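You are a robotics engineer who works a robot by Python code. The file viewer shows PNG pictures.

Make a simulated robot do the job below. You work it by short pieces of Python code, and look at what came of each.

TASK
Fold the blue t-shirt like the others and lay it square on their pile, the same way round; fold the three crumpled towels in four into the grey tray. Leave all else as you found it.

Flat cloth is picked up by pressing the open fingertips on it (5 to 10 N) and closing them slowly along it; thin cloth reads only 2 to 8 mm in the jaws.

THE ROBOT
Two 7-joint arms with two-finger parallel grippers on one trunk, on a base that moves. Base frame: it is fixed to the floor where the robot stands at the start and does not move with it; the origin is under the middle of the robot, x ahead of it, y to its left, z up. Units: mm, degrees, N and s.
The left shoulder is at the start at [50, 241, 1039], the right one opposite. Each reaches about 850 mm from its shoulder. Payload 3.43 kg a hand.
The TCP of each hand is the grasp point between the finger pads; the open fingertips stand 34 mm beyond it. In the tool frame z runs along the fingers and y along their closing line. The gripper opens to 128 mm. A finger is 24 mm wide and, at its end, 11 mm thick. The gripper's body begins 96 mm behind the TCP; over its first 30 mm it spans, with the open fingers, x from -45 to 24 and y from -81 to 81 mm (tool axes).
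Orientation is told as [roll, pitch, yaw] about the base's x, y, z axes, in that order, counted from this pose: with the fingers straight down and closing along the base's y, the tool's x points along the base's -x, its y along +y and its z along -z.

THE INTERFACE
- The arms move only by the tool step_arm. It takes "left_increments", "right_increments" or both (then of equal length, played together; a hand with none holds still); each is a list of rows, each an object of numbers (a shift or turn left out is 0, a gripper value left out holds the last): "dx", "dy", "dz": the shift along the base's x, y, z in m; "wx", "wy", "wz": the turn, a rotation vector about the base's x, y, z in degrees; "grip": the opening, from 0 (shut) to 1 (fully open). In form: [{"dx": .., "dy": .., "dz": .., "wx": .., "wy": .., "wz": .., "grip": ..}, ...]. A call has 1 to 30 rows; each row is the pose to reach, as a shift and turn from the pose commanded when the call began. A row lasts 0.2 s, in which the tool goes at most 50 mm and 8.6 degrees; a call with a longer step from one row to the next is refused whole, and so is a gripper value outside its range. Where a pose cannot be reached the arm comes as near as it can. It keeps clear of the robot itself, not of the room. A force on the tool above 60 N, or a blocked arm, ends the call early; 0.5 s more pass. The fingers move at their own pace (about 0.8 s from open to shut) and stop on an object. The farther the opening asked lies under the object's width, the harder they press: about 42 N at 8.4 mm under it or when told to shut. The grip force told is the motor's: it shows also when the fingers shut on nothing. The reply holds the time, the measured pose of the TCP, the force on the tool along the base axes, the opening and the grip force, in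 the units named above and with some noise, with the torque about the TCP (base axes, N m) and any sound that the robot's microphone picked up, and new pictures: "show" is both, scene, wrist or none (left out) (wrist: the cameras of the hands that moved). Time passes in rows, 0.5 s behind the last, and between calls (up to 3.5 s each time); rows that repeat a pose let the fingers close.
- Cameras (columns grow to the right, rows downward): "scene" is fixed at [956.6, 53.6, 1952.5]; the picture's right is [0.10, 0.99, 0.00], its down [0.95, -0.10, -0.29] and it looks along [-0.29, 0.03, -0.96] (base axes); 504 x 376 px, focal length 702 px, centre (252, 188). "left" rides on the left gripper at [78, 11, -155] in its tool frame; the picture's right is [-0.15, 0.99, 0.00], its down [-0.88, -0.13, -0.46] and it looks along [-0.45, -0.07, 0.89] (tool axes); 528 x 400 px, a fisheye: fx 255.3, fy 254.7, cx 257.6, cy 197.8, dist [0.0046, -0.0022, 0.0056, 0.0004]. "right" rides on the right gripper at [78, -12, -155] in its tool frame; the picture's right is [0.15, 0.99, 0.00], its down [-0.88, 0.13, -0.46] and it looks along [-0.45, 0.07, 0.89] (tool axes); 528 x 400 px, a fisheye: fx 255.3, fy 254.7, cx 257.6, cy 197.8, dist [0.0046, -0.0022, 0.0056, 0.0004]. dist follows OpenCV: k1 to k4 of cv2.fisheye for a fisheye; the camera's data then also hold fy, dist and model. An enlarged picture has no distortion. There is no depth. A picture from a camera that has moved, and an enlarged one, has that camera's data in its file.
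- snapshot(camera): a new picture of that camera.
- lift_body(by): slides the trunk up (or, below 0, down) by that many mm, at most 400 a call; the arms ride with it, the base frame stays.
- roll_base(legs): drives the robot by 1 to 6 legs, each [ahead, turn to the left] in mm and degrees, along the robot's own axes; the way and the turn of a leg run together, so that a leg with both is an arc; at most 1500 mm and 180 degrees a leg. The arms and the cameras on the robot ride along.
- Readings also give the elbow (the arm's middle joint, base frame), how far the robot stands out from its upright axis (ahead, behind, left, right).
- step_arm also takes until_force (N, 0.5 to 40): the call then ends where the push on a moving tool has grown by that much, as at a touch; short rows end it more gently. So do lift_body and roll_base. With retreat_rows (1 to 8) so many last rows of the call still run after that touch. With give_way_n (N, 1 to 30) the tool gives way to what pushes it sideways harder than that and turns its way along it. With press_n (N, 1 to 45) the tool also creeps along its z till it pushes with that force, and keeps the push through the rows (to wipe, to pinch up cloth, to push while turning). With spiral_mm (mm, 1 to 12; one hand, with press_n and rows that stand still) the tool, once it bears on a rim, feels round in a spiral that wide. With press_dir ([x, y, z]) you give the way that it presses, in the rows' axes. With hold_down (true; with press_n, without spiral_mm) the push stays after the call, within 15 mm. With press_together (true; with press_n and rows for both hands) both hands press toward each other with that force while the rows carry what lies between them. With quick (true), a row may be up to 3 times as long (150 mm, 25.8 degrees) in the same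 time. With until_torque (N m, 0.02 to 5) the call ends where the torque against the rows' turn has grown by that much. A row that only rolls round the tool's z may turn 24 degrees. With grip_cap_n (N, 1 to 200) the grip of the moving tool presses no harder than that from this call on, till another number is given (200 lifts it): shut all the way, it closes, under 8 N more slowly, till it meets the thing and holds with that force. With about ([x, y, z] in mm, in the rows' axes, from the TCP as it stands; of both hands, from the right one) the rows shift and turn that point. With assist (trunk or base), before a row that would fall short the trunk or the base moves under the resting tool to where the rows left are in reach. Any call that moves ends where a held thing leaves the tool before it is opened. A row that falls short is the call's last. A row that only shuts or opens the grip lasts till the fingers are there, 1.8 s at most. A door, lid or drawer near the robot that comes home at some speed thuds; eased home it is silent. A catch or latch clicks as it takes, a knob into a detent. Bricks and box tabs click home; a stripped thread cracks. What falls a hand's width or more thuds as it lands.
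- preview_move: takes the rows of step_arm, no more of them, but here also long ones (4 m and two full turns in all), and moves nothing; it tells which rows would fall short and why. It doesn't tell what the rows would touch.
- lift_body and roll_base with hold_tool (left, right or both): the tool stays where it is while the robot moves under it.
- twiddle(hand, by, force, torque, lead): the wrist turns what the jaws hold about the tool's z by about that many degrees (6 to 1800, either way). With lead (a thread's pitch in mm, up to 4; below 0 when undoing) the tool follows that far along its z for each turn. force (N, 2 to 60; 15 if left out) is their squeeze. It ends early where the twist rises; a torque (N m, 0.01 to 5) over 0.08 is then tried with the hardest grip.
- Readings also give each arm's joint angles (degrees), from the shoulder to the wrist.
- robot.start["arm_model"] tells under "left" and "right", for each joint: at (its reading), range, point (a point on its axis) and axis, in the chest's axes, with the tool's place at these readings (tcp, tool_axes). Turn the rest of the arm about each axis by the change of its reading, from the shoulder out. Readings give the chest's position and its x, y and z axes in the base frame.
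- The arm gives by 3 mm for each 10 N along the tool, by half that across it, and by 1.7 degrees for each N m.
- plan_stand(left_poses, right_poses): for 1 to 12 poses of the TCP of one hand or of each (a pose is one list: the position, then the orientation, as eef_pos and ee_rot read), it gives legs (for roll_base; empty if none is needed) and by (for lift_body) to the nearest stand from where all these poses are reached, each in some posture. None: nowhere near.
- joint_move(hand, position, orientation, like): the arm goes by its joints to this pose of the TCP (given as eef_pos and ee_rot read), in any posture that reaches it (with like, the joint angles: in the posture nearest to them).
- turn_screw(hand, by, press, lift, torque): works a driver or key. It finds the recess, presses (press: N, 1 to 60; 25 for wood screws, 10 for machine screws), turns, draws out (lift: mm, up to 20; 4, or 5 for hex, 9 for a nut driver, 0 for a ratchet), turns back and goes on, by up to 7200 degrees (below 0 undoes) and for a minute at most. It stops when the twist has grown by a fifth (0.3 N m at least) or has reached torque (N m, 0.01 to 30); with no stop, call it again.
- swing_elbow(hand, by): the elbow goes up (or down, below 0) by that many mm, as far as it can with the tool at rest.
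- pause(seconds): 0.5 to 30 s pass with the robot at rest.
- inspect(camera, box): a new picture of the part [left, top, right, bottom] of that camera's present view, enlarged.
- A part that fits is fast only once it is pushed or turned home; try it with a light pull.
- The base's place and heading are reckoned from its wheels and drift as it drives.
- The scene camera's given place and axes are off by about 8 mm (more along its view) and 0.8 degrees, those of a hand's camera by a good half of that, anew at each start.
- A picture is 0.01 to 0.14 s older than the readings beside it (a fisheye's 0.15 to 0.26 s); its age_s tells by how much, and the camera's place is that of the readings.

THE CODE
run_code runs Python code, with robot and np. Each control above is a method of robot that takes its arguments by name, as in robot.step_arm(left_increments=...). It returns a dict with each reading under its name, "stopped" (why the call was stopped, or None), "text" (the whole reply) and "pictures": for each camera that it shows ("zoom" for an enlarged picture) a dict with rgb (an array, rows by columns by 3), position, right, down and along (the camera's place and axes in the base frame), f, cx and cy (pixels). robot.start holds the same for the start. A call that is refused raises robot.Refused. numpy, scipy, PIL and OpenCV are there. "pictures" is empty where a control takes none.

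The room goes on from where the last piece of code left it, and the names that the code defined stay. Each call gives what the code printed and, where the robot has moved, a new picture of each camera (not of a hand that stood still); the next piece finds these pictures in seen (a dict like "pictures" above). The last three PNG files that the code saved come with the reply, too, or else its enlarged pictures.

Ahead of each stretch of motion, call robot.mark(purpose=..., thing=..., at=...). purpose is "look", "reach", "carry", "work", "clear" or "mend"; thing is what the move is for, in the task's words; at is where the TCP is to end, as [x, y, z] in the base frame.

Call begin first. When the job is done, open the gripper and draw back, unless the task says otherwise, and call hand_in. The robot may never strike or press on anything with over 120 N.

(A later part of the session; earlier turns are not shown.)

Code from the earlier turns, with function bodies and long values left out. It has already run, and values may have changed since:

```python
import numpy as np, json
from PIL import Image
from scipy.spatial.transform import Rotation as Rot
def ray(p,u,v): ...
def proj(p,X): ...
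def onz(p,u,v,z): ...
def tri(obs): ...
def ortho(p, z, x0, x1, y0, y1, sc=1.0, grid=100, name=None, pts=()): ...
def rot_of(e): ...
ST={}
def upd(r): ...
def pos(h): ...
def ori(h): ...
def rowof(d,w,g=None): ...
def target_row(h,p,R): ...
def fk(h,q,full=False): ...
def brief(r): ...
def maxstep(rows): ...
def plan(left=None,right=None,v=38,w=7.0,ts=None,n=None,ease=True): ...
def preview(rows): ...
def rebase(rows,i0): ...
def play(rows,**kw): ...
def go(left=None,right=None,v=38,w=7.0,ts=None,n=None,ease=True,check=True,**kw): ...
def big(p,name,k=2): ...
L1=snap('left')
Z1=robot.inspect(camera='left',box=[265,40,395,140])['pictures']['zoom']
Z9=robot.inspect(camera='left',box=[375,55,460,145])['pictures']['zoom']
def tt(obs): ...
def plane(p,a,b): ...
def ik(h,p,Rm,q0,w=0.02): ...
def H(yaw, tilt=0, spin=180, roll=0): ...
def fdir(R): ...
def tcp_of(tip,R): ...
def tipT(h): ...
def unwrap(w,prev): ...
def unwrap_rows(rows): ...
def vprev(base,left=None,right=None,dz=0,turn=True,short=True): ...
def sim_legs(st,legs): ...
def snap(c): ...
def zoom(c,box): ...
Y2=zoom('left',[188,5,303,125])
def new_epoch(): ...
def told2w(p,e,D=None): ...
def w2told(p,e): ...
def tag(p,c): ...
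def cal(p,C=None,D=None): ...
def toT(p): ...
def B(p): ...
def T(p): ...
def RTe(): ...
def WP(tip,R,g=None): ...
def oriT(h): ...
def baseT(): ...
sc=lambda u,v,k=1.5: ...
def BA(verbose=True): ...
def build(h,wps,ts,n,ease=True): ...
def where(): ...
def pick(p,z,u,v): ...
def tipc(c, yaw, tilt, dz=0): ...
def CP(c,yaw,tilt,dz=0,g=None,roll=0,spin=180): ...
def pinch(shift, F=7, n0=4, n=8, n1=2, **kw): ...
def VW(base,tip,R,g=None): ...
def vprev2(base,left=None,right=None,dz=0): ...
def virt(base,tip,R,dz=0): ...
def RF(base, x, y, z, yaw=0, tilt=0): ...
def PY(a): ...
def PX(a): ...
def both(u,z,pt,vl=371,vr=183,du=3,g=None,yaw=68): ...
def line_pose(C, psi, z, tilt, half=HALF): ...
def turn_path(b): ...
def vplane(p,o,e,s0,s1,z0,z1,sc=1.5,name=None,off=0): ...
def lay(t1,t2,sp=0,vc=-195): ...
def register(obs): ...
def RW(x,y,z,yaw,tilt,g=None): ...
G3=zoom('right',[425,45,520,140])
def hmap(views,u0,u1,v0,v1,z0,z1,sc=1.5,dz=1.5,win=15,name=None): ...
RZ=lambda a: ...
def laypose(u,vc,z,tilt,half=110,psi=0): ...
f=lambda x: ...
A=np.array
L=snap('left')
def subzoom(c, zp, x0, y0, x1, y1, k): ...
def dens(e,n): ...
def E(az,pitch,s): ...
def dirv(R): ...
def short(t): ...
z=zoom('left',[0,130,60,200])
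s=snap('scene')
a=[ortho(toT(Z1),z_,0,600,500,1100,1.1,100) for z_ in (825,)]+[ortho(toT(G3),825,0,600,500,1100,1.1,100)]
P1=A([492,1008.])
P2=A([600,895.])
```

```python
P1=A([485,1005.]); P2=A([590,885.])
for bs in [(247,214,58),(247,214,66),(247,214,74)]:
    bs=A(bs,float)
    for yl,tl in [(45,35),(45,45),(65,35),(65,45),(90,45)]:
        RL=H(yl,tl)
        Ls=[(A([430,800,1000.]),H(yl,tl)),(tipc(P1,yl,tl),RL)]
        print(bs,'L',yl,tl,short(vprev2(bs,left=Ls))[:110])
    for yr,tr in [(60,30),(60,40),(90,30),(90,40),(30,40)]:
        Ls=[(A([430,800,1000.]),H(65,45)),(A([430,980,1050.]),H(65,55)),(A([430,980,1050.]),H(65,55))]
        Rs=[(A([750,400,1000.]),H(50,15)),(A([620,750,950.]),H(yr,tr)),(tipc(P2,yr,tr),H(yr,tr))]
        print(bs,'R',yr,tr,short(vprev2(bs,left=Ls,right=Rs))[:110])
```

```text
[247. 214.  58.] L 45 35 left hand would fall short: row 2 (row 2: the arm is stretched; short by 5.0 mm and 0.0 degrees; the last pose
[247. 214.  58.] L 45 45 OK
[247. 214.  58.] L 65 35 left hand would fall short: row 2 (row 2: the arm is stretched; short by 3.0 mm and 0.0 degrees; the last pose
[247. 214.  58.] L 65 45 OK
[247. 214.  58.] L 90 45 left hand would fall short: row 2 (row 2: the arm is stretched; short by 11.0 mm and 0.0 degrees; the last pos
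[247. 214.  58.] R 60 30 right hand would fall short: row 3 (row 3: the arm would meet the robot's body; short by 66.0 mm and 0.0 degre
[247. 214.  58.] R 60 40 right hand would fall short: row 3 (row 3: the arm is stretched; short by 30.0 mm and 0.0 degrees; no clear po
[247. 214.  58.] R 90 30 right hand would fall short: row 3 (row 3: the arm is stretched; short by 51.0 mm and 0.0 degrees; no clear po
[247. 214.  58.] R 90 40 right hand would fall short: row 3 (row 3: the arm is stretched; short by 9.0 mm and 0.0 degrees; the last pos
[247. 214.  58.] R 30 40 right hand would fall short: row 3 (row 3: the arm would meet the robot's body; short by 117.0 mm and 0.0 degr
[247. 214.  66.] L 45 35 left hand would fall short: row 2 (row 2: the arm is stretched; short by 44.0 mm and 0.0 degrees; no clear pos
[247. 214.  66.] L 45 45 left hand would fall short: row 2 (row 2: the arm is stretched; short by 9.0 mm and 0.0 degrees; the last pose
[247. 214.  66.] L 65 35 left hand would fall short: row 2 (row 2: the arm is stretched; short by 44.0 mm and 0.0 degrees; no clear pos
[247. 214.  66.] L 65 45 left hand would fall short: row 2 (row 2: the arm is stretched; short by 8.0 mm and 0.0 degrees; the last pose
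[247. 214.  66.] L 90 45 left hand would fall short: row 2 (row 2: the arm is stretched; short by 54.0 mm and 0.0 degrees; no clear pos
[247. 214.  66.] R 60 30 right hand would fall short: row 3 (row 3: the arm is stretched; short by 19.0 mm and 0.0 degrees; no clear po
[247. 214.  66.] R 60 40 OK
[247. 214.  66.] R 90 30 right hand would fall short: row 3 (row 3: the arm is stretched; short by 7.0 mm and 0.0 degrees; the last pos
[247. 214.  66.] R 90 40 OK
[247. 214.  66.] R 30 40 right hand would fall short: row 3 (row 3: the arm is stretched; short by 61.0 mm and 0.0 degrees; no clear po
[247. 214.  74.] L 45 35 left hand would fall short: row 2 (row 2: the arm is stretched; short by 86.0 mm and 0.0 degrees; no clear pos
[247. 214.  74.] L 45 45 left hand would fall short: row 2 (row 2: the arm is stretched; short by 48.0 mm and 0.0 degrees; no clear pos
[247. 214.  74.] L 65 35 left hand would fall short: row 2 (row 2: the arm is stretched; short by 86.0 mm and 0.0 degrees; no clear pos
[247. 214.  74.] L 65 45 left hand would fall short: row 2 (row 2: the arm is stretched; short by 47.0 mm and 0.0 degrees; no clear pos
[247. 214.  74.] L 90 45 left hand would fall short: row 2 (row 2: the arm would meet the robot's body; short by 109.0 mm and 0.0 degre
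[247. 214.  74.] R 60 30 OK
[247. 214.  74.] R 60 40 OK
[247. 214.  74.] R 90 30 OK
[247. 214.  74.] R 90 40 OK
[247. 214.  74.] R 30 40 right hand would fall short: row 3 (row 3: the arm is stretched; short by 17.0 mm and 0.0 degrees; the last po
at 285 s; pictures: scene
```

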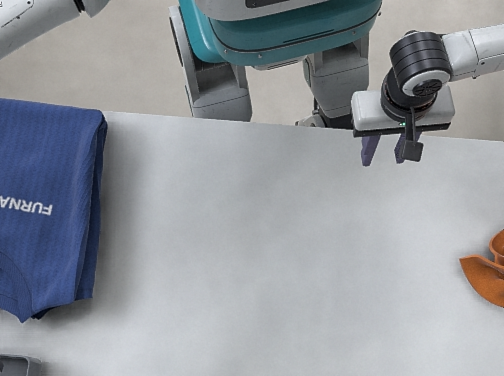

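```python
s=snap('scene'); q=toT(s); b=baseT(); Rb=Rot.from_euler('z',b[2],degrees=True)
print(q['position'])
for nm,(x,y) in dict(hipR=(339,20),hipR2=(350,110),thighR=(383,215),kneeRin=(500,235),hipL=(765,20),thighL=(738,160),pelvFR=(440,105),pelvFL=(735,70)).items():
    print(nm,[ (z_,Rb.inv().apply(onz(q,x/2,y/2,z_)-[b[0],b[1],0])[:2].round().tolist()) for z_ in (500,700,800,900)])
z=zoom('right',[200,240,420,400]) if False else None
Lb=zoom('left',[220,190,420,290]); big(Lb,'a.png',1.6)
q2=toT(L)
for nm,(x,y) in dict(kneeL=(530,428),kneeR=(770,430)).items():
    print(nm,[ (z_,Rb.inv().apply(onz(q2,x/2,y/2,z_)-[b[0],b[1],0])[:2].round().tolist()) for z_ in (200,400,500,600,700)])
```

```text
[ 931.11727561  223.16870253 1951.51113151]
hipR [(500, [-248.0, -171.0]), (700, [-126.0, -180.0]), (800, [-64.0, -185.0]), (900, [-3.0, -189.0])]
hipR2 [(500, [-132.0, -188.0]), (700, [-25.0, -195.0]), (800, [28.0, -198.0]), (900, [81.0, -201.0])]
thighR [(500, [5.0, -185.0]), (700, [92.0, -192.0]), (800, [136.0, -196.0]), (900, [180.0, -199.0])]
kneeRin [(500, [64.0, -66.0]), (700, [144.0, -90.0]), (800, [184.0, -102.0]), (900, [223.0, -113.0])]
hipL [(500, [-109.0, 308.0]), (700, [-5.0, 233.0]), (800, [46.0, 195.0]), (900, [98.0, 158.0])]
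thighL [(500, [52.0, 218.0]), (700, [133.0, 156.0]), (800, [174.0, 124.0]), (900, [215.0, 93.0])]
pelvFR [(500, [-109.0, -87.0]), (700, [-6.0, -108.0]), (800, [46.0, -118.0]), (900, [98.0, -129.0])]
pelvFL [(500, [-57.0, 252.0]), (700, [39.0, 185.0]), (800, [88.0, 151.0]), (900, [136.0, 118.0])]
kneeL [(200, [-33.0, 168.0]), (400, [60.0, 140.0]), (500, [107.0, 126.0]), (600, [154.0, 112.0]), (700, [201.0, 98.0])]
kneeR [(200, [-211.0, -329.0]), (400, [-78.0, -249.0]), (500, [-12.0, -209.0]), (600, [54.0, -169.0]), (700, [120.0, -129.0])]
at 285 s; pictures: a.png
```

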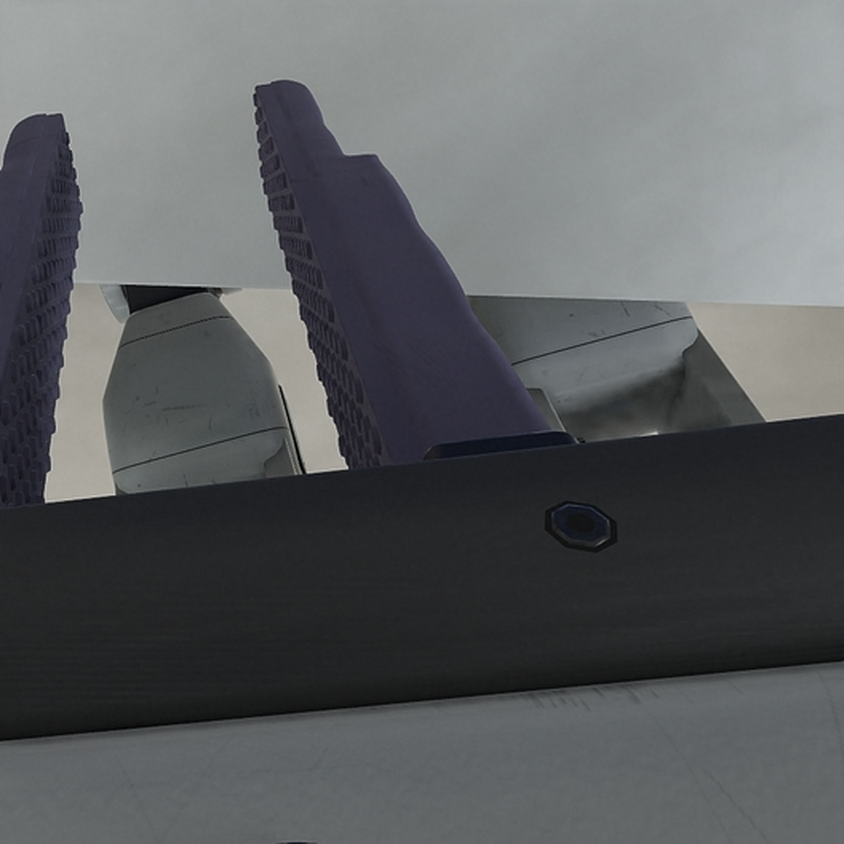

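```python
b=baseT()
P1=A([485,1005.])
for rr in [((640,180,960),75,80),((680,170,980),80,70),((720,150,980),90,65),((700,130,1000),70,60)]:
    Rs=[(A([900,-60,1000.]),H(25,35)),(A([800,60,990.]),H(50,55)),(A(rr[0],float),H(rr[1],rr[2]))]
    Ls=[(A([530,600,960.]),H(10,8)),(A([495,850,950.]),H(22,14)),(A([470,990,905.]),H(30,18))]
    print(rr,short(vprev2(b,left=Ls,right=Rs)))
Ls=[(A([470,990,905.]),H(30,18)),(tipc(P1,30,18),H(30,18)),(A([560,990,1050.]),H(30,30)),(A([620,950,1400.]),H(30,65)),(A([680,700,1430.]),H(20,70)),(A([720,420,1400.]),H(0,70))]
print(short(vprev2(b,left=Ls)))
```

```text
((640, 180, 960), 75, 80) OK
((680, 170, 980), 80, 70) OK
((720, 150, 980), 90, 65) OK
((700, 130, 1000), 70, 60) OK
OK
at 285 s; pictures: scene
```

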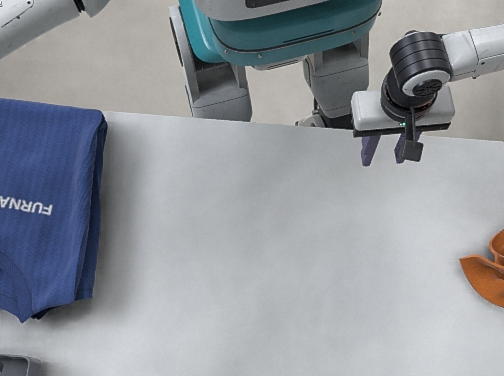

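```python
robot.mark(purpose='reach',thing='pink towel, free corner',at=[round(float(x)) for x in B(tcp_of(tipc(P1,30,18),H(30,18)))])
Ls=[WP(A([530,600,955.]),H(10,8),40),WP(A([495,850,945.]),H(22,14),38),WP(A([468,990,895.]),H(30,18),36)]
Rs=[WP(A([900,-70,995.]),H(25,35),50),WP(A([790,50,995.]),H(52,55),64),WP(A([690,140,990.]),H(78,72),76)]
r=go(left=Ls,right=Rs,v=40)
where()
PL1=snap('left'); big(PL1,'a.png',2); print(toT(PL1)['position'])
ortho(toT(PL1),803,420,660,860,1120,3.4,20,'b.png')
```

```text
time=289.3 | left_eef_pos=[624.5, 897.9, 927.6] | left_ee_rot=[0.1, 17.9, -159.8] | left_wrist_force=[-0.6, 0.9, -0.3] | left_gripper_width=37.2 | right_eef_pos=[700.0, -3.9, 1000.9] | right_ee_rot=[-0.2, 71.6, -111.8] | right_wrist_force=[3.1, -3.2, -1.7] | right_gripper_width=75.2 | time=289.3 | left_eef_pos=[624.5, 897.9, 927.6] | left_ee_rot=[0.1, 17.9, -159.8] | left_wrist_force=[-0.6, 0.9, -0.3] | left_wrist_torque=[-0.31, -0.33, 0.05] | left_gripper_width=37.2 | left_grasp_force=0.1 | left_joint angles=[95.3, 82.1, -97.4, 68.6, -86.9, 70.4, -5.1] | left_elbow=[293.0, 729.0, 1161.0] | right_eef_pos=[700.0, -3.9, 1000.9] | right_ee_rot=[-0.2, 71.6, -111.8] | right_wrist_force=[3.1, -3.2, -1.7] | right_wrist_torque=[0.52, -0.09, 0.51] | right_gripper_width=75.2 | right_grasp_force=0.0 | right_joint angles=[108.5, 110.6, -122.5, 130.5, -36.8, 35.3, -75.8] | right_elbow=[360.0, -362.0, 1118.0] | left joints allow a turn about the tool's z of=[160.0, -170.0] | right joints allow a turn about the tool's z of=[340.0, -120.0] | trunk travel left (down, up)=[-329.0, 72.0] | robot x, y, heading=[287.0, 173.3, 11.4] | stands out=[510.0, 280.0, 710.0, 600.0] | chest position=[289.6, 171.7, 1157.5] | chest axes=[[0.9807, 0.1958, -0.0001], [-0.1958, 0.9807, 0.0], [0.0001, 0.0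, 1.0]]
left tip [468.2 990.  895.2] dir [ 0.27  0.15 -0.95] w 37.2 F [-0.6, 0.9, -0.3] q [95.3, 82.1, -97.4, 68.6, -86.9, 70.4, -5.1]
right tip [690.7 139.9 990.2] dir [ 0.2   0.93 -0.32] w 75.2 F [3.1, -3.2, -1.7] q [108.5, 110.6, -122.5, 130.5, -36.8, 35.3, -75.8]
base [247.2 214.2  21. ] chest z 1157.5
[ 482.42753406  989.30124061 1096.26742586]
at 289 s; pictures: scene, right, left, a.png, b.png
```

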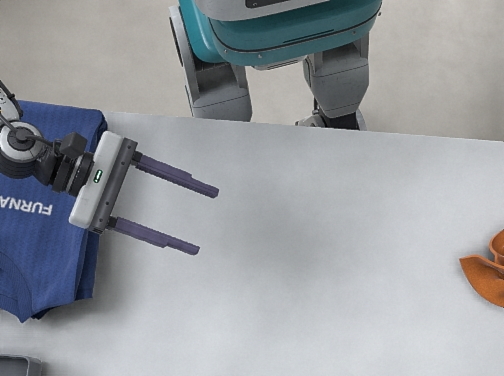

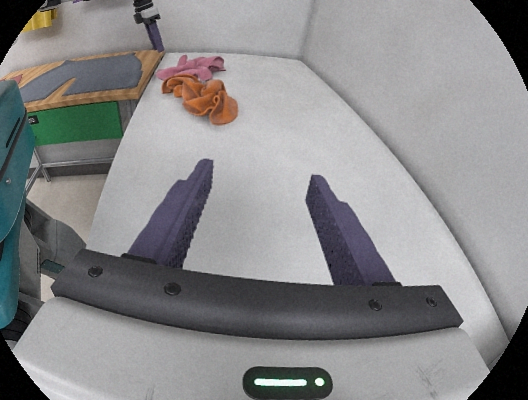

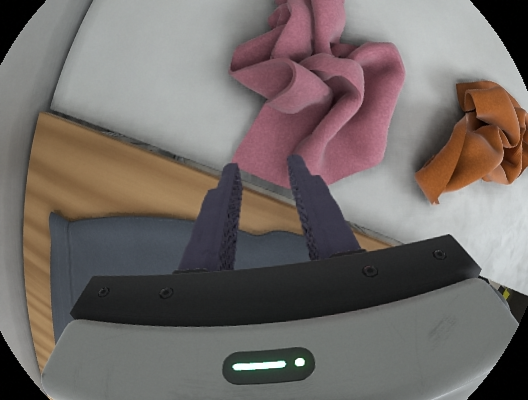

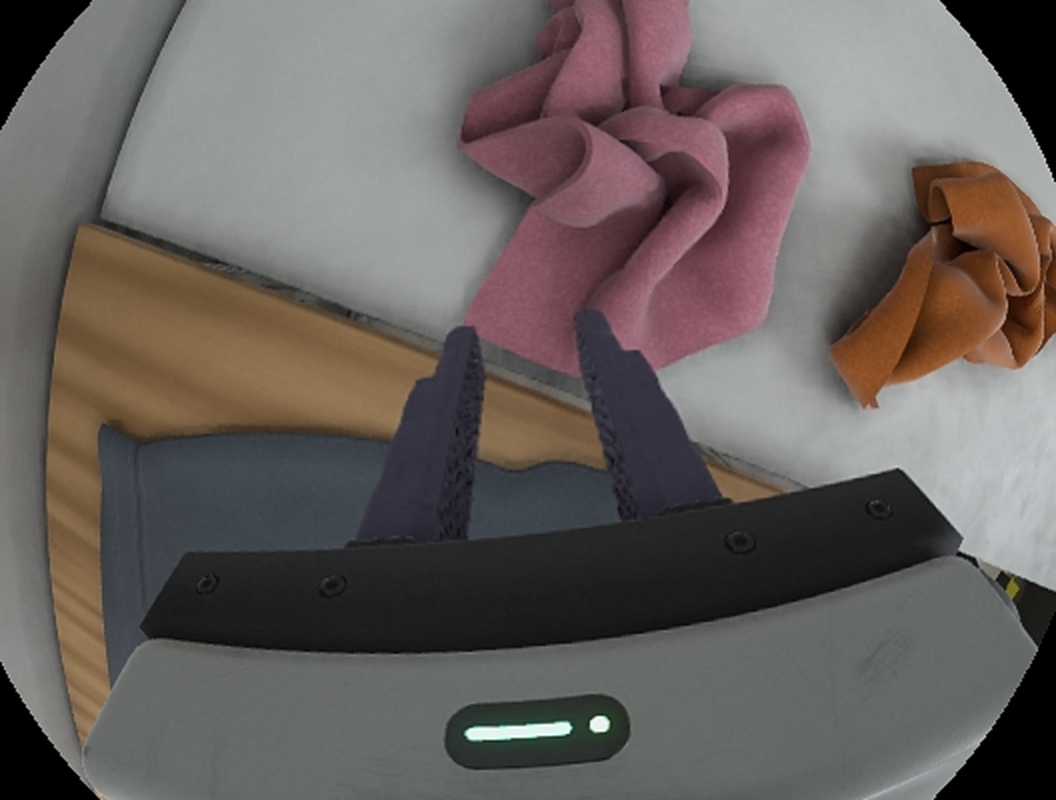

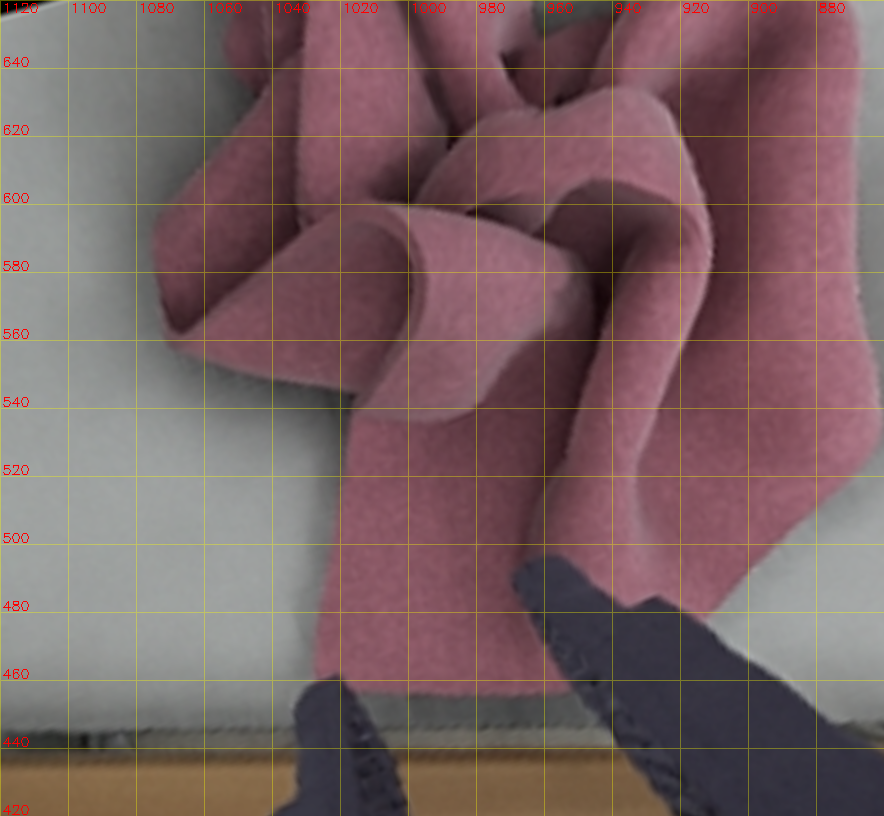

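```python
c=(476,1000)
r=go(left=[CP(c,25,17,30,36),CP(c,25,17,4,36)],v=24)
PL2=snap('left'); ortho(toT(PL2),803,420,560,940,1080,5,20,'b.png')
r=pinch({'left':(16*np.cos(np.radians(-65)),16*np.sin(np.radians(-65)))},F=7)
where()
p=snap('left'); big(p,'a.png',2)
```

```text
time=291.3 | left_eef_pos=[643.1, 910.0, 841.3] | left_ee_rot=[-0.1, 17.3, -164.3] | left_wrist_force=[-0.6, -0.6, -0.8] | left_gripper_width=36.4 | right_eef_pos=[699.8, -3.9, 1000.9] | right_ee_rot=[-0.2, 71.5, -111.9] | right_wrist_force=[4.3, -2.4, -0.2] | right_gripper_width=75.2 | time=291.3 | left_eef_pos=[643.1, 910.0, 841.3] | left_ee_rot=[-0.1, 17.3, -164.3] | left_wrist_force=[-0.6, -0.6, -0.8] | left_wrist_torque=[0.0, -0.3, 0.2] | left_gripper_width=36.4 | left_grasp_force=0.0 | left_joint angles=[85.8, 73.7, -104.4, 55.2, -74.9, 57.6, -17.4] | left_elbow=[337.0, 725.0, 1145.0] | right_eef_pos=[699.8, -3.9, 1000.9] | right_ee_rot=[-0.2, 71.5, -111.9] | right_wrist_force=[4.3, -2.4, -0.2] | right_wrist_torque=[0.31, 0.04, 0.66] | right_gripper_width=75.2 | right_grasp_force=0.0 | right_joint angles=[108.4, 110.6, -122.4, 130.6, -36.9, 35.3, -75.6] | right_elbow=[360.0, -362.0, 1118.0] | left joints allow a turn about the tool's z of=[150.0, -190.0] | trunk travel left (down, up)=[-329.0, 72.0] | robot x, y, heading=[287.0, 173.3, 11.4] | stands out=[540.0, 280.0, 720.0, 600.0] | chest position=[289.5, 171.7, 1157.6] | chest axes=[[0.9807, 0.1958, 0.0], [-0.1958, 0.9807, 0.0], [0.0, 0.0, 1.0]]
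time=294.3 | left_eef_pos=[647.3, 895.4, 839.2] | left_ee_rot=[-0.3, 17.5, -164.3] | left_wrist_force=[0.2, 2.2, 6.6] | left_gripper_width=5.2 | right_eef_pos=[699.5, -4.4, 1000.9] | right_ee_rot=[-0.2, 71.5, -111.8] | right_wrist_force=[3.9, -2.7, -1.2] | right_gripper_width=75.2 | time=294.3 | left_eef_pos=[647.3, 895.4, 839.2] | left_ee_rot=[-0.3, 17.5, -164.3] | left_wrist_force=[0.2, 2.2, 6.6] | left_mean force=[0.02, 2.47, 7.46] | left_wrist_torque=[-0.03, 0.16, -0.01] | left_gripper_width=5.2 | left_grasp_force=9.9 | left_joint angles=[86.0, 74.6, -104.6, 59.8, -77.6, 56.4, -13.2] | left_elbow=[332.0, 726.0, 1145.0] | right_eef_pos=[699.5, -4.4, 1000.9] | right_ee_rot=[-0.2, 71.5, -111.8] | right_wrist_force=[3.9, -2.7, -1.2] | right_mean force=[4.16, -2.72, -1.22] | right_wrist_torque=[0.47, -0.03, 0.66] | right_gripper_width=75.2 | right_grasp_force=0.1 | right_joint angles=[108.4, 110.6, -122.4, 130.6, -36.9, 35.3, -75.6] | right_elbow=[360.0, -362.0, 1118.0] | left joints allow a turn about the tool's z of=[160.0, -180.0] | trunk travel left (down, up)=[-329.0, 72.0] | robot x, y, heading=[287.0, 173.3, 11.4] | stands out=[540.0, 280.0, 700.0, 600.0] | chest position=[289.1, 171.1, 1157.5] | chest axes=[[0.9807, 0.1957, 0.0006], [-0.1957, 0.9807, 0.0006], [-0.0005, -0.0007, 1.0]]
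left tip [491.2 990.8 806.8] dir [ 0.27  0.13 -0.95] w 5.2 F [0.2, 2.2, 6.6] q [86.0, 74.6, -104.6, 59.8, -77.6, 56.4, -13.2]
right tip [690.2 139.3 990.1] dir [ 0.2   0.93 -0.32] w 75.2 F [3.9, -2.7, -1.2] q [108.4, 110.6, -122.4, 130.6, -36.9, 35.3, -75.6]
base [247.2 214.2  21. ] chest z 1157.5
at 294 s; pictures: scene, left, b.png, a.png
```

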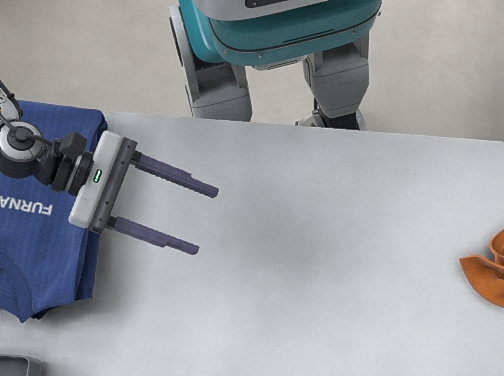

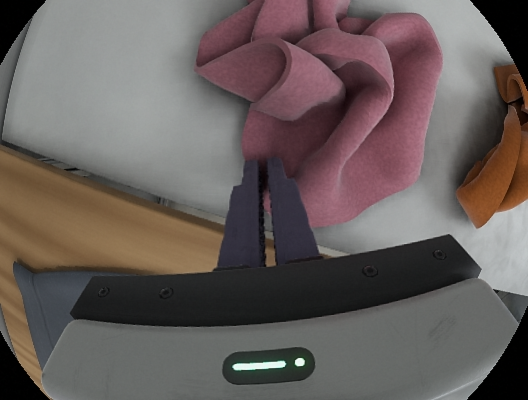

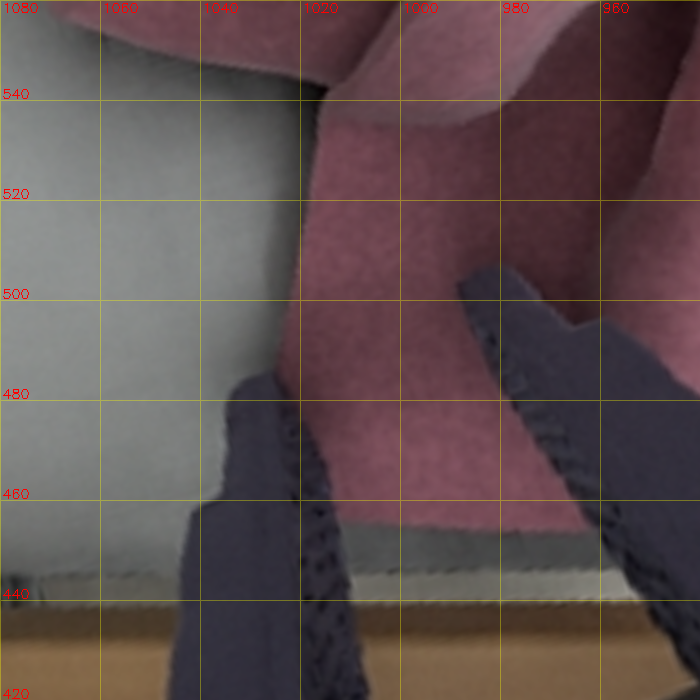

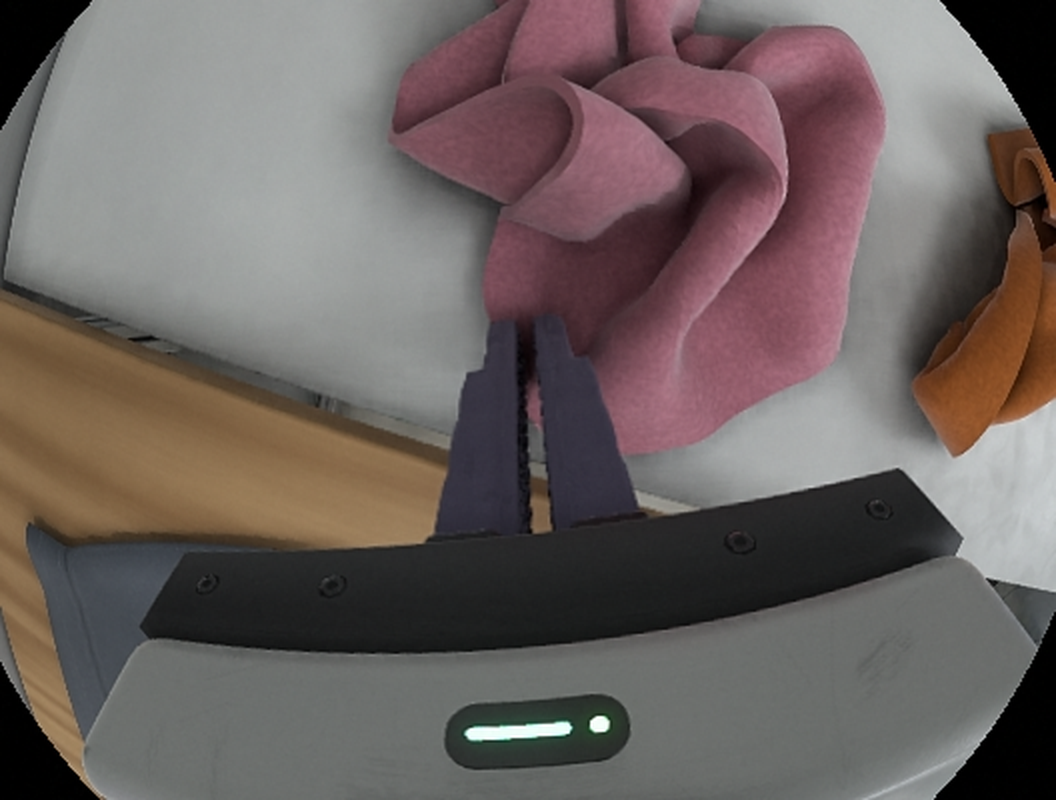

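```python
def brief(r):
    print('t',r.get('time'),'stopped:',r['stopped'],[x for x in r['text'].split('|') if any(w in x for w in('sound','short','thud','left the','bump'))][:3])
robot.mark(purpose='carry',thing='pink towel, by its corner to the free table',at=[round(float(x)) for x in B(tcp_of(A([720,420,1400.]),H(0,70)))])
r=go(left=[WP(A([505,990,880.]),H(25,19)),WP(A([570,985,1060.]),H(27,32)),WP(A([615,975,1250.]),H(28,52)),WP(A([635,960,1425.]),H(28,68))],v=42)
where()
z=zoom('right',[130,0,270,140]); big(z,'a.png',1.6)
```

```text
t 297.9 stopped: None []
left tip [ 635.2  958.5 1421.1] dir [ 0.82  0.43 -0.38] w 5.2 F [0.3, -1.5, 0.2] q [134.3, 54.9, -81.9, 50.0, -99.6, 72.5, -0.7]
right tip [690.4 139.9 990.1] dir [ 0.2   0.93 -0.32] w 75.2 F [2.0, -4.6, 0.2] q [108.4, 110.6, -122.4, 130.6, -36.9, 35.3, -75.6]
base [247.2 214.2  21. ] chest z 1157.6
at 298 s; pictures: scene, left, a.png
```

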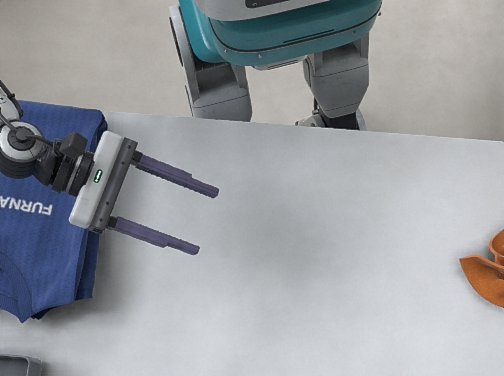

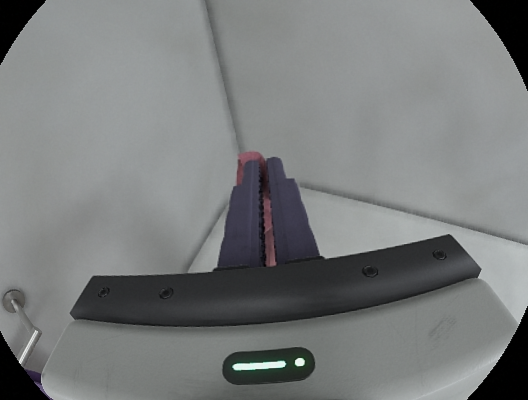

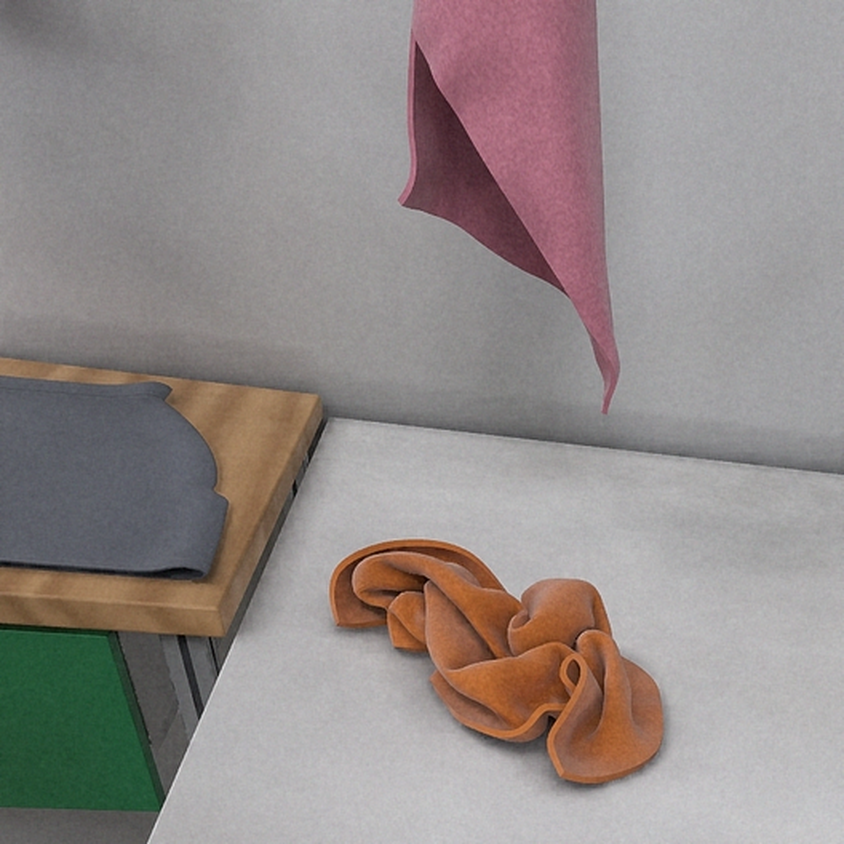

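```python
q=toT(z); PH1=z
for nm,(x,y) in dict(bottom=(604,413),side=(401,203),up=(416,40)).items():
    o,d=ray(q,x/1.6,y/1.6); print(nm,[(o+d*(vv-o[1])/d[1]).round() for vv in (920,960,1000)])
z=zoom('right',[130,0,230,60]); big(z,'a.png',1.4)
```

```text
bottom [array([715., 920., 930.]), array([718., 960., 921.]), array([ 721., 1000.,  913.])]
side [array([ 570.,  920., 1037.]), array([ 566.,  960., 1034.]), array([ 563., 1000., 1031.])]
up [array([ 586.,  920., 1118.]), array([ 584.,  960., 1118.]), array([ 581., 1000., 1118.])]
at 302 s; pictures: a.png
```

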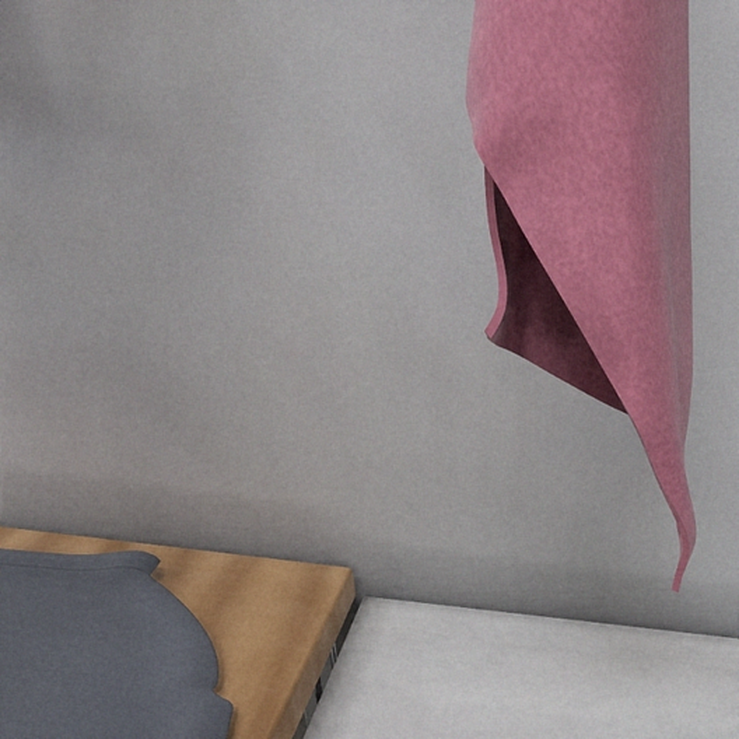

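```python
b=baseT()
def LG(psi,th,al=17): return RZ(psi)*PY(th)*H(-65,al)
def RG(psi,th,al=20): return RZ(psi)*PY(th)*H(90,al)
def rel(x,y,z): return RF(b,x,y,z)[0]
for hp,yl in [((880,450),50),((880,450),65),((850,520),55),((850,520),70),((900,520),60)]:
    a=np.radians(yl-28); p4=A([hp[0]-70*np.cos(a),hp[1]-70*np.sin(a),985.])
    for dy in (10,30):
        RR=H(yl-28+dy,75)
        Ls=[(A([760,740,1410.]),H((28+yl)/2,66)),(A([hp[0],hp[1],1375.]),H(yl,62)),(A([hp[0],hp[1],1375.]),H(yl,62))]
        Rs=[(A([700,200,990.]),H(65,72)),(p4-100*dirv(RR),RR),(p4+25*dirv(RR),RR)]
        print(hp,yl,dy,short(vprev2(b,left=Ls,right=Rs))[:200])
for yc in (-110,-130):
  for xs in (520,560):
    pl=[(xs+20,1160,45),(xs+60,1060,30),(xs+200,950,30),(xs+130,900,40),(xs,820,45)]
    Ls=[(rel(x,yc+200,z),LG(21,th)) for x,z,th in pl]; Rs=[(rel(x,yc-200,z),RG(21,th)) for x,z,th in pl]
    print(yc,xs,short(vprev2(b,left=Ls,right=Rs)))
```

```text
(880, 450) 50 10 left hand would fall short: row 2, 3 (row 2: the arm would meet the robot's body; short by 80.0 mm and 3.0 degrees; no clear posture reaches the last pose from here; it does with the tool turned by [6
(880, 450) 50 30 left hand would fall short: row 2, 3 (row 2: the arm would meet the robot's body; short by 80.0 mm and 3.0 degrees; no clear posture reaches the last pose from here; it does with the tool turned by [6
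(880, 450) 65 10 left hand would fall short: row 2, 3 (row 2: the arm would meet the robot's body; short by 141.0 mm and 8.0 degrees; no clear posture reaches the last pose from here)
right hand would fall short: row 
(880, 450) 65 30 left hand would fall short: row 2, 3 (row 2: the arm would meet the robot's body; short by 141.0 mm and 8.0 degrees; no clear posture reaches the last pose from here)
(850, 520) 55 10 left hand would fall short: row 2, 3 (row 2: the arm would meet the robot's body; short by 35.0 mm and 2.0 degrees; no clear posture reaches the last pose from here; it does with the base 100.0 mm ahe
(850, 520) 55 30 left hand would fall short: row 2, 3 (row 2: the arm would meet the robot's body; short by 35.0 mm and 2.0 degrees; no clear posture reaches the last pose from here; it does with the base 100.0 mm ahe
(850, 520) 70 10 left hand would fall short: row 2, 3 (row 2: the arm would meet the robot's body; short by 95.0 mm and 8.0 degrees; no clear posture reaches the last pose from here; it does with the base 200.0 mm ahe
(850, 520) 70 30 left hand would fall short: row 2, 3 (row 2: the arm would meet the robot's body; short by 95.0 mm and 8.0 degrees; no clear posture reaches the last pose from here; it does with the base 200.0 mm ahe
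(900, 520) 60 10 left hand would fall short: row 2, 3 (row 2: the arm is stretched; short by 102.0 mm and 6.0 degrees; no clear posture reaches the last pose from here; it does with the base 200.0 mm ahead and 0.0 to 
(900, 520) 60 30 left hand would fall short: row 2, 3 (row 2: the arm is stretched; short by 102.0 mm and 6.0 degrees; no clear posture reaches the last pose from here; it does with the base 200.0 mm ahead and 0.0 to 
-110 520 left hand would fall short: row 5 (row 5: joint 5 at its end; short by 54.0 mm and 2.0 degrees; another posture of the arm reaches the last pose)
-110 560 left hand would fall short: row 5 (row 5: joint 5 at its end; short by 35.0 mm and 1.0 degrees; another posture of the arm reaches the last pose)
-130 520 left hand would fall short: row 5 (row 5: joint 5 at its end; short by 53.0 mm and 2.0 degrees; another posture of the arm reaches the last pose)
-130 560 left hand would fall short: row 5 (row 5: joint 5 at its end; short by 36.0 mm and 1.0 degrees; another posture of the arm reaches the last pose)
at 306 s; pictures: scene
```

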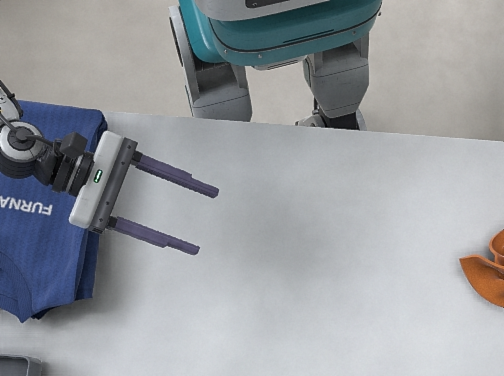

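```python
for hp in [(800,450),(830,470),(780,480),(850,430)]:
  for yl in (28,40,52):
    a=np.radians(yl-28); p4=A([hp[0]-70*np.cos(a),hp[1]-70*np.sin(a),915.])
    res=[]
    for yr in (yl-28+15,yl-28+35):
        RR=H(yr,68)
        Ls=[(A([740,700,1410.]),H((28+yl)/2,66)),(A([hp[0],hp[1],1305.]),H(yl,62)),(A([hp[0],hp[1],1305.]),H(yl,62))]
        Rs=[(A([700,200,960.]),H(60,70)),(p4-80*dirv(RR),RR),(p4+25*dirv(RR),RR)]
        res.append(short(vprev2(b,left=Ls,right=Rs))[:95])
    print(hp,yl,res)
for s_,al,th in [(-65,17,35),(-65,17,40),(-50,17,45),(-65,35,45),(-45,30,45),(-80,17,45)]:
    pl=[(560,1160,45),(600,1060,30),(740,950,30),(670,900,38),(540,820,th)]
    Ls=[(rel(x,90,z),RZ(21)*PY(t_)*H(s_,al)) for x,z,t_ in pl]; Rs=[(rel(x,-310,z),RG(21,t_)) for x,z,t_ in pl]
    print(s_,al,th,short(vprev2(b,left=Ls,right=Rs))[:120])
```

```text
(800, 450) 28 ['right hand would fall short: row 1, 2, 3 (row 1: joint 4 at its end; short by 20.0 mm and 5.0 d', 'right hand would fall short: row 1, 2, 3 (row 1: joint 4 at its end; short by 20.0 mm and 5.0 d']
(800, 450) 40 ['right hand would fall short: row 1, 2, 3 (row 1: joint 4 at its end; short by 20.0 mm and 5.0 d', 'right hand would fall short: row 1, 2, 3 (row 1: joint 4 at its end; short by 20.0 mm and 5.0 d']
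(800, 450) 52 ['right hand would fall short: row 1, 2, 3 (row 1: joint 4 at its end; short by 20.0 mm and 5.0 d', 'right hand would fall short: row 1, 2 (row 1: joint 4 at its end; short by 20.0 mm and 5.0 degr']
(830, 470) 28 ['right hand would fall short: row 1, 2, 3 (row 1: joint 4 at its end; short by 20.0 mm and 5.0 d', 'right hand would fall short: row 1, 2, 3 (row 1: joint 4 at its end; short by 20.0 mm and 5.0 d']
(830, 470) 40 ['right hand would fall short: row 1, 2, 3 (row 1: joint 4 at its end; short by 20.0 mm and 5.0 d', 'right hand would fall short: row 1, 2 (row 1: joint 4 at its end; short by 20.0 mm and 5.0 degr']
(830, 470) 52 ['right hand would fall short: row 1, 2, 3 (row 1: joint 4 at its end; short by 20.0 mm and 5.0 d', 'right hand would fall short: row 1, 2 (row 1: joint 4 at its end; short by 20.0 mm and 5.0 degr']
(780, 480) 28 ['right hand would fall short: row 1, 2, 3 (row 1: joint 4 at its end; short by 20.0 mm and 5.0 d', 'right hand would fall short: row 1, 2, 3 (row 1: joint 4 at its end; short by 20.0 mm and 5.0 d']
(780, 480) 40 ['right hand would fall short: row 1, 2, 3 (row 1: joint 4 at its end; short by 20.0 mm and 5.0 d', 'right hand would fall short: row 1, 2, 3 (row 1: joint 4 at its end; short by 20.0 mm and 5.0 d']
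(780, 480) 52 ['right hand would fall short: row 1, 2, 3 (row 1: joint 4 at its end; short by 20.0 mm and 5.0 d', 'right hand would fall short: row 1, 2 (row 1: joint 4 at its end; short by 20.0 mm and 5.0 degr']
(850, 430) 28 ['right hand would fall short: row 1, 2, 3 (row 1: joint 4 at its end; short by 20.0 mm and 5.0 d', 'right hand would fall short: row 1, 2, 3 (row 1: joint 4 at its end; short by 20.0 mm and 5.0 d']
(850, 430) 40 ['right hand would fall short: row 1, 2, 3 (row 1: joint 4 at its end; short by 20.0 mm and 5.0 d', 'right hand would fall short: row 1, 2 (row 1: joint 4 at its end; short by 20.0 mm and 5.0 degr']
(850, 430) 52 ["left hand would fall short: row 2, 3 (row 2: the arm would meet the robot's body; short by 42.0", "left hand would fall short: row 2, 3 (row 2: the arm would meet the robot's body; short by 42.0"]
-65 17 35 OK
-65 17 40 OK
-50 17 45 left hand would fall short: row 5 (row 5: joint 5 at its end; short by 69.0 mm and 4.0 degrees; another posture of the a
-65 35 45 OK
-45 30 45 left hand would fall short: row 5 (row 5: joint 5 at its end; short by 105.0 mm and 5.0 degrees; another posture of the 
-80 17 45 left hand would fall short: row 5 (row 5: joint 5 at its end; short by 6.0 mm and 0.0 degrees; another posture of the ar
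at 306 s; pictures: scene
```

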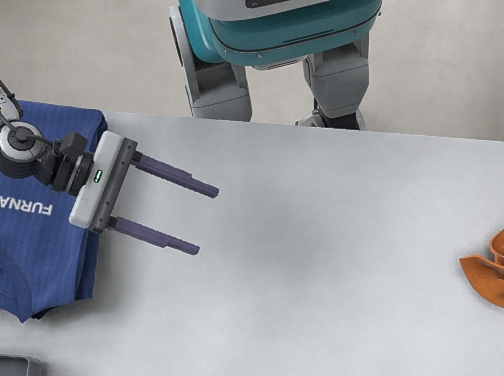

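```python
robot.mark(purpose='carry',thing='pink towel, by its corner to the free table',at=[round(float(x)) for x in B(tcp_of(A([815,460,1312.]),H(52,63)))])
r=go(left=[WP(A([740,790,1420.]),H(36,67)),WP(A([800,590,1390.]),H(46,65)),WP(A([815,460,1312.]),H(52,63))],v=30)
where()
R1p=snap('right'); big(R1p,'a.png',2)
s=zoom('scene',[330,226,504,376]); big(s,'b.png',1.5)
```

```text
t 310.6 stopped: None []
left tip [ 815.   460.5 1311. ] dir [ 0.55  0.7  -0.45] w 5.2 F [-1.7, -1.3, -1.1] q [129.0, -10.7, -92.9, 52.7, -118.1, 104.0, 80.5]
right tip [690.5 140.1 990. ] dir [ 0.2   0.93 -0.32] w 75.2 F [2.8, -2.6, -1.8] q [108.4, 110.6, -122.4, 130.6, -37.0, 35.3, -75.6]
base [247.2 214.2  21. ] chest z 1157.5
at 311 s; pictures: scene, left, a.png, b.png
```

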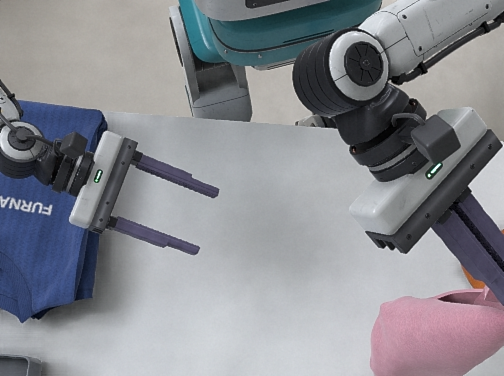

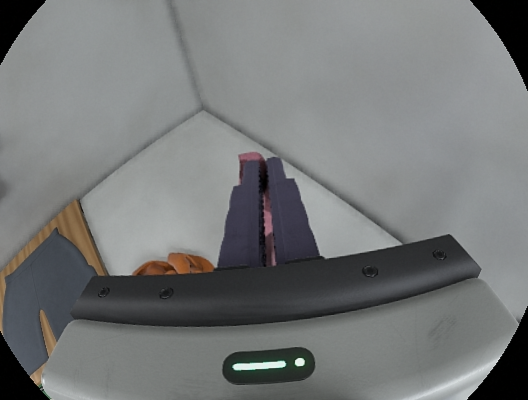

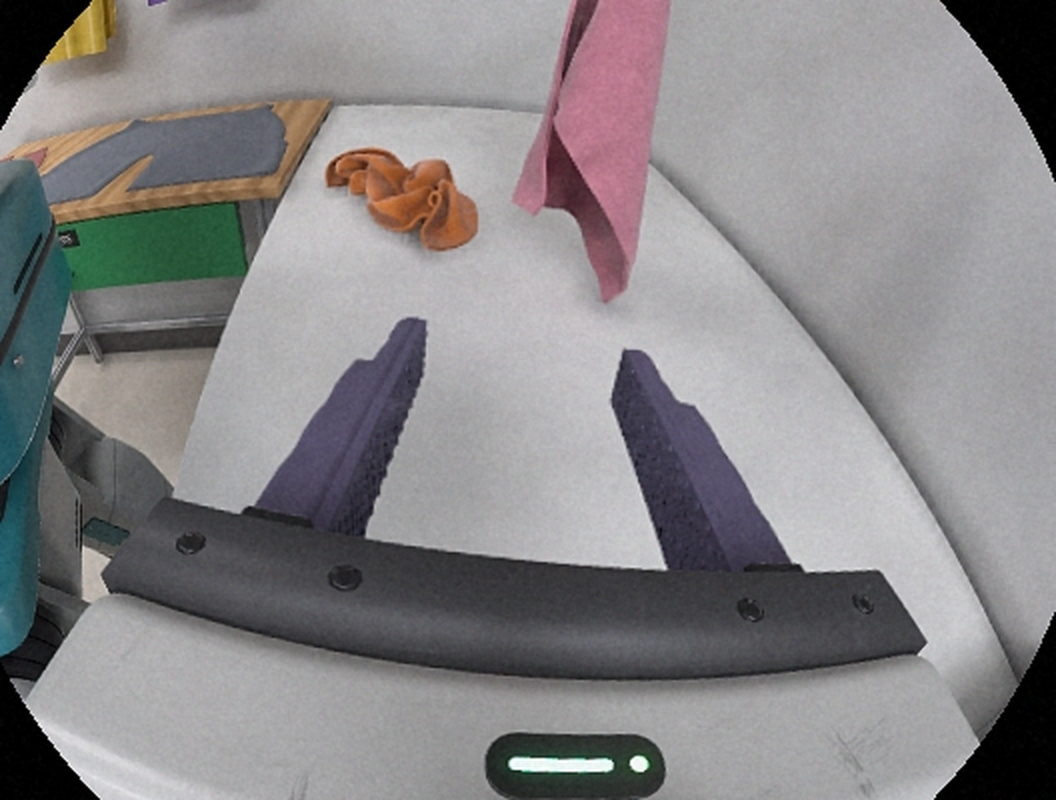

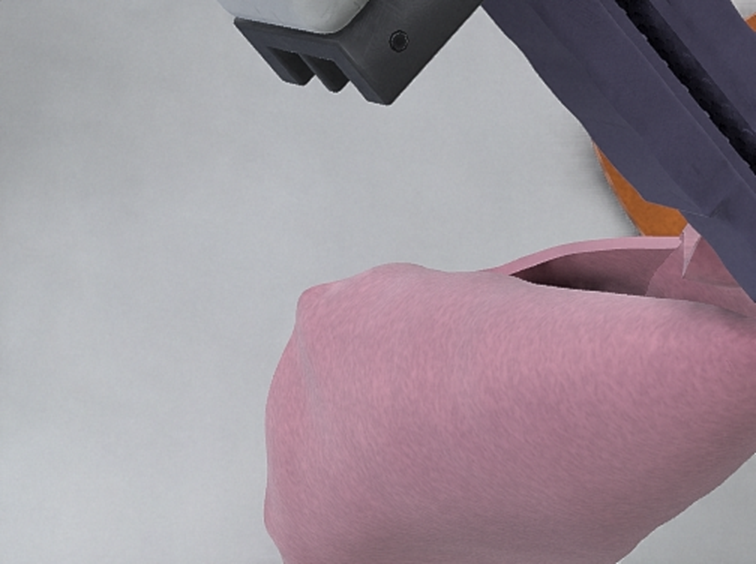

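```python
R2p=zoom('right',[230,10,370,160]); big(R2p,'a.png',1.7)
S2p=zoom('scene',[330,226,504,376]); big(S2p,'b.png',1.5)
```

```text
at 314 s; pictures: a.png, b.png
```

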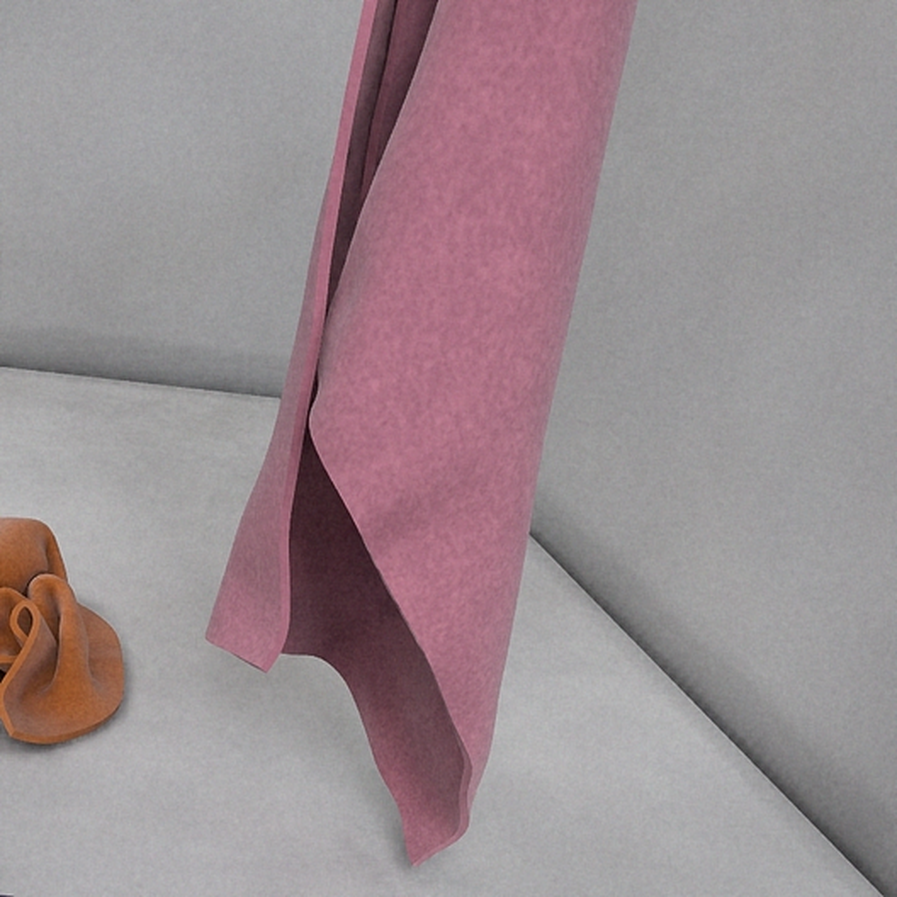

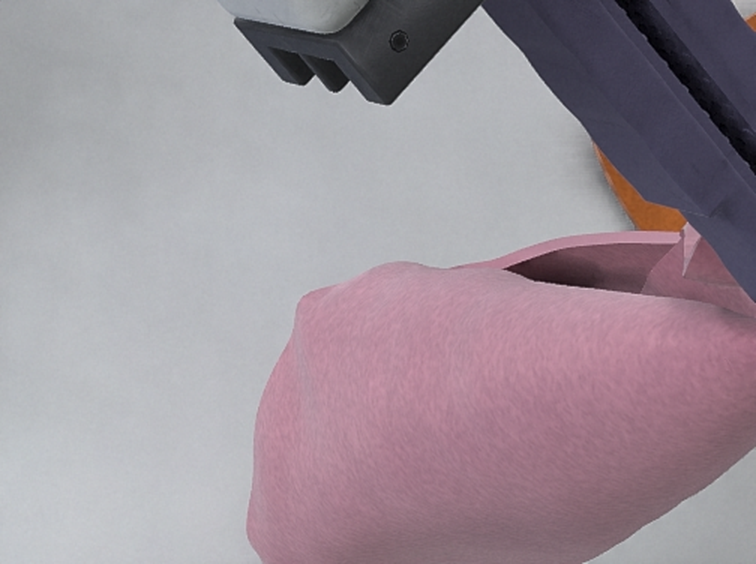

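```python
q=toT(R2p); print(q['position'])
for nm,(x,y) in dict(P4=(268,672),kink=(208,638),edge=(286,600),P3=(415,862)).items():
    print(nm,[onz(q,x/1.7,y/1.7,zz).round() for zz in ((905,915,925,935) if nm!='P3' else (803,810,820))])
RR=H(92,70)
print(short(vprev2(b,right=[(A([735,220,965.]),H(86,71)),(A([770,290,950.]),RR),(A([775,440,925.]),H(100,70))])))
```

```text
[ 647.10515871   -5.53931589 1117.84904934]
P4 [array([781., 451., 905.]), array([775., 429., 915.]), array([769., 408., 925.]), array([763., 386., 935.])]
kink [array([759., 482., 905.]), array([753., 459., 915.]), array([748., 436., 925.]), array([743., 413., 935.])]
edge [array([808., 534., 905.]), array([801., 509., 915.]), array([793., 484., 925.]), array([786., 458., 935.])]
P3 [array([884., 452., 803.]), array([879., 442., 810.]), array([871., 427., 820.])]
OK
at 314 s; pictures: scene
```

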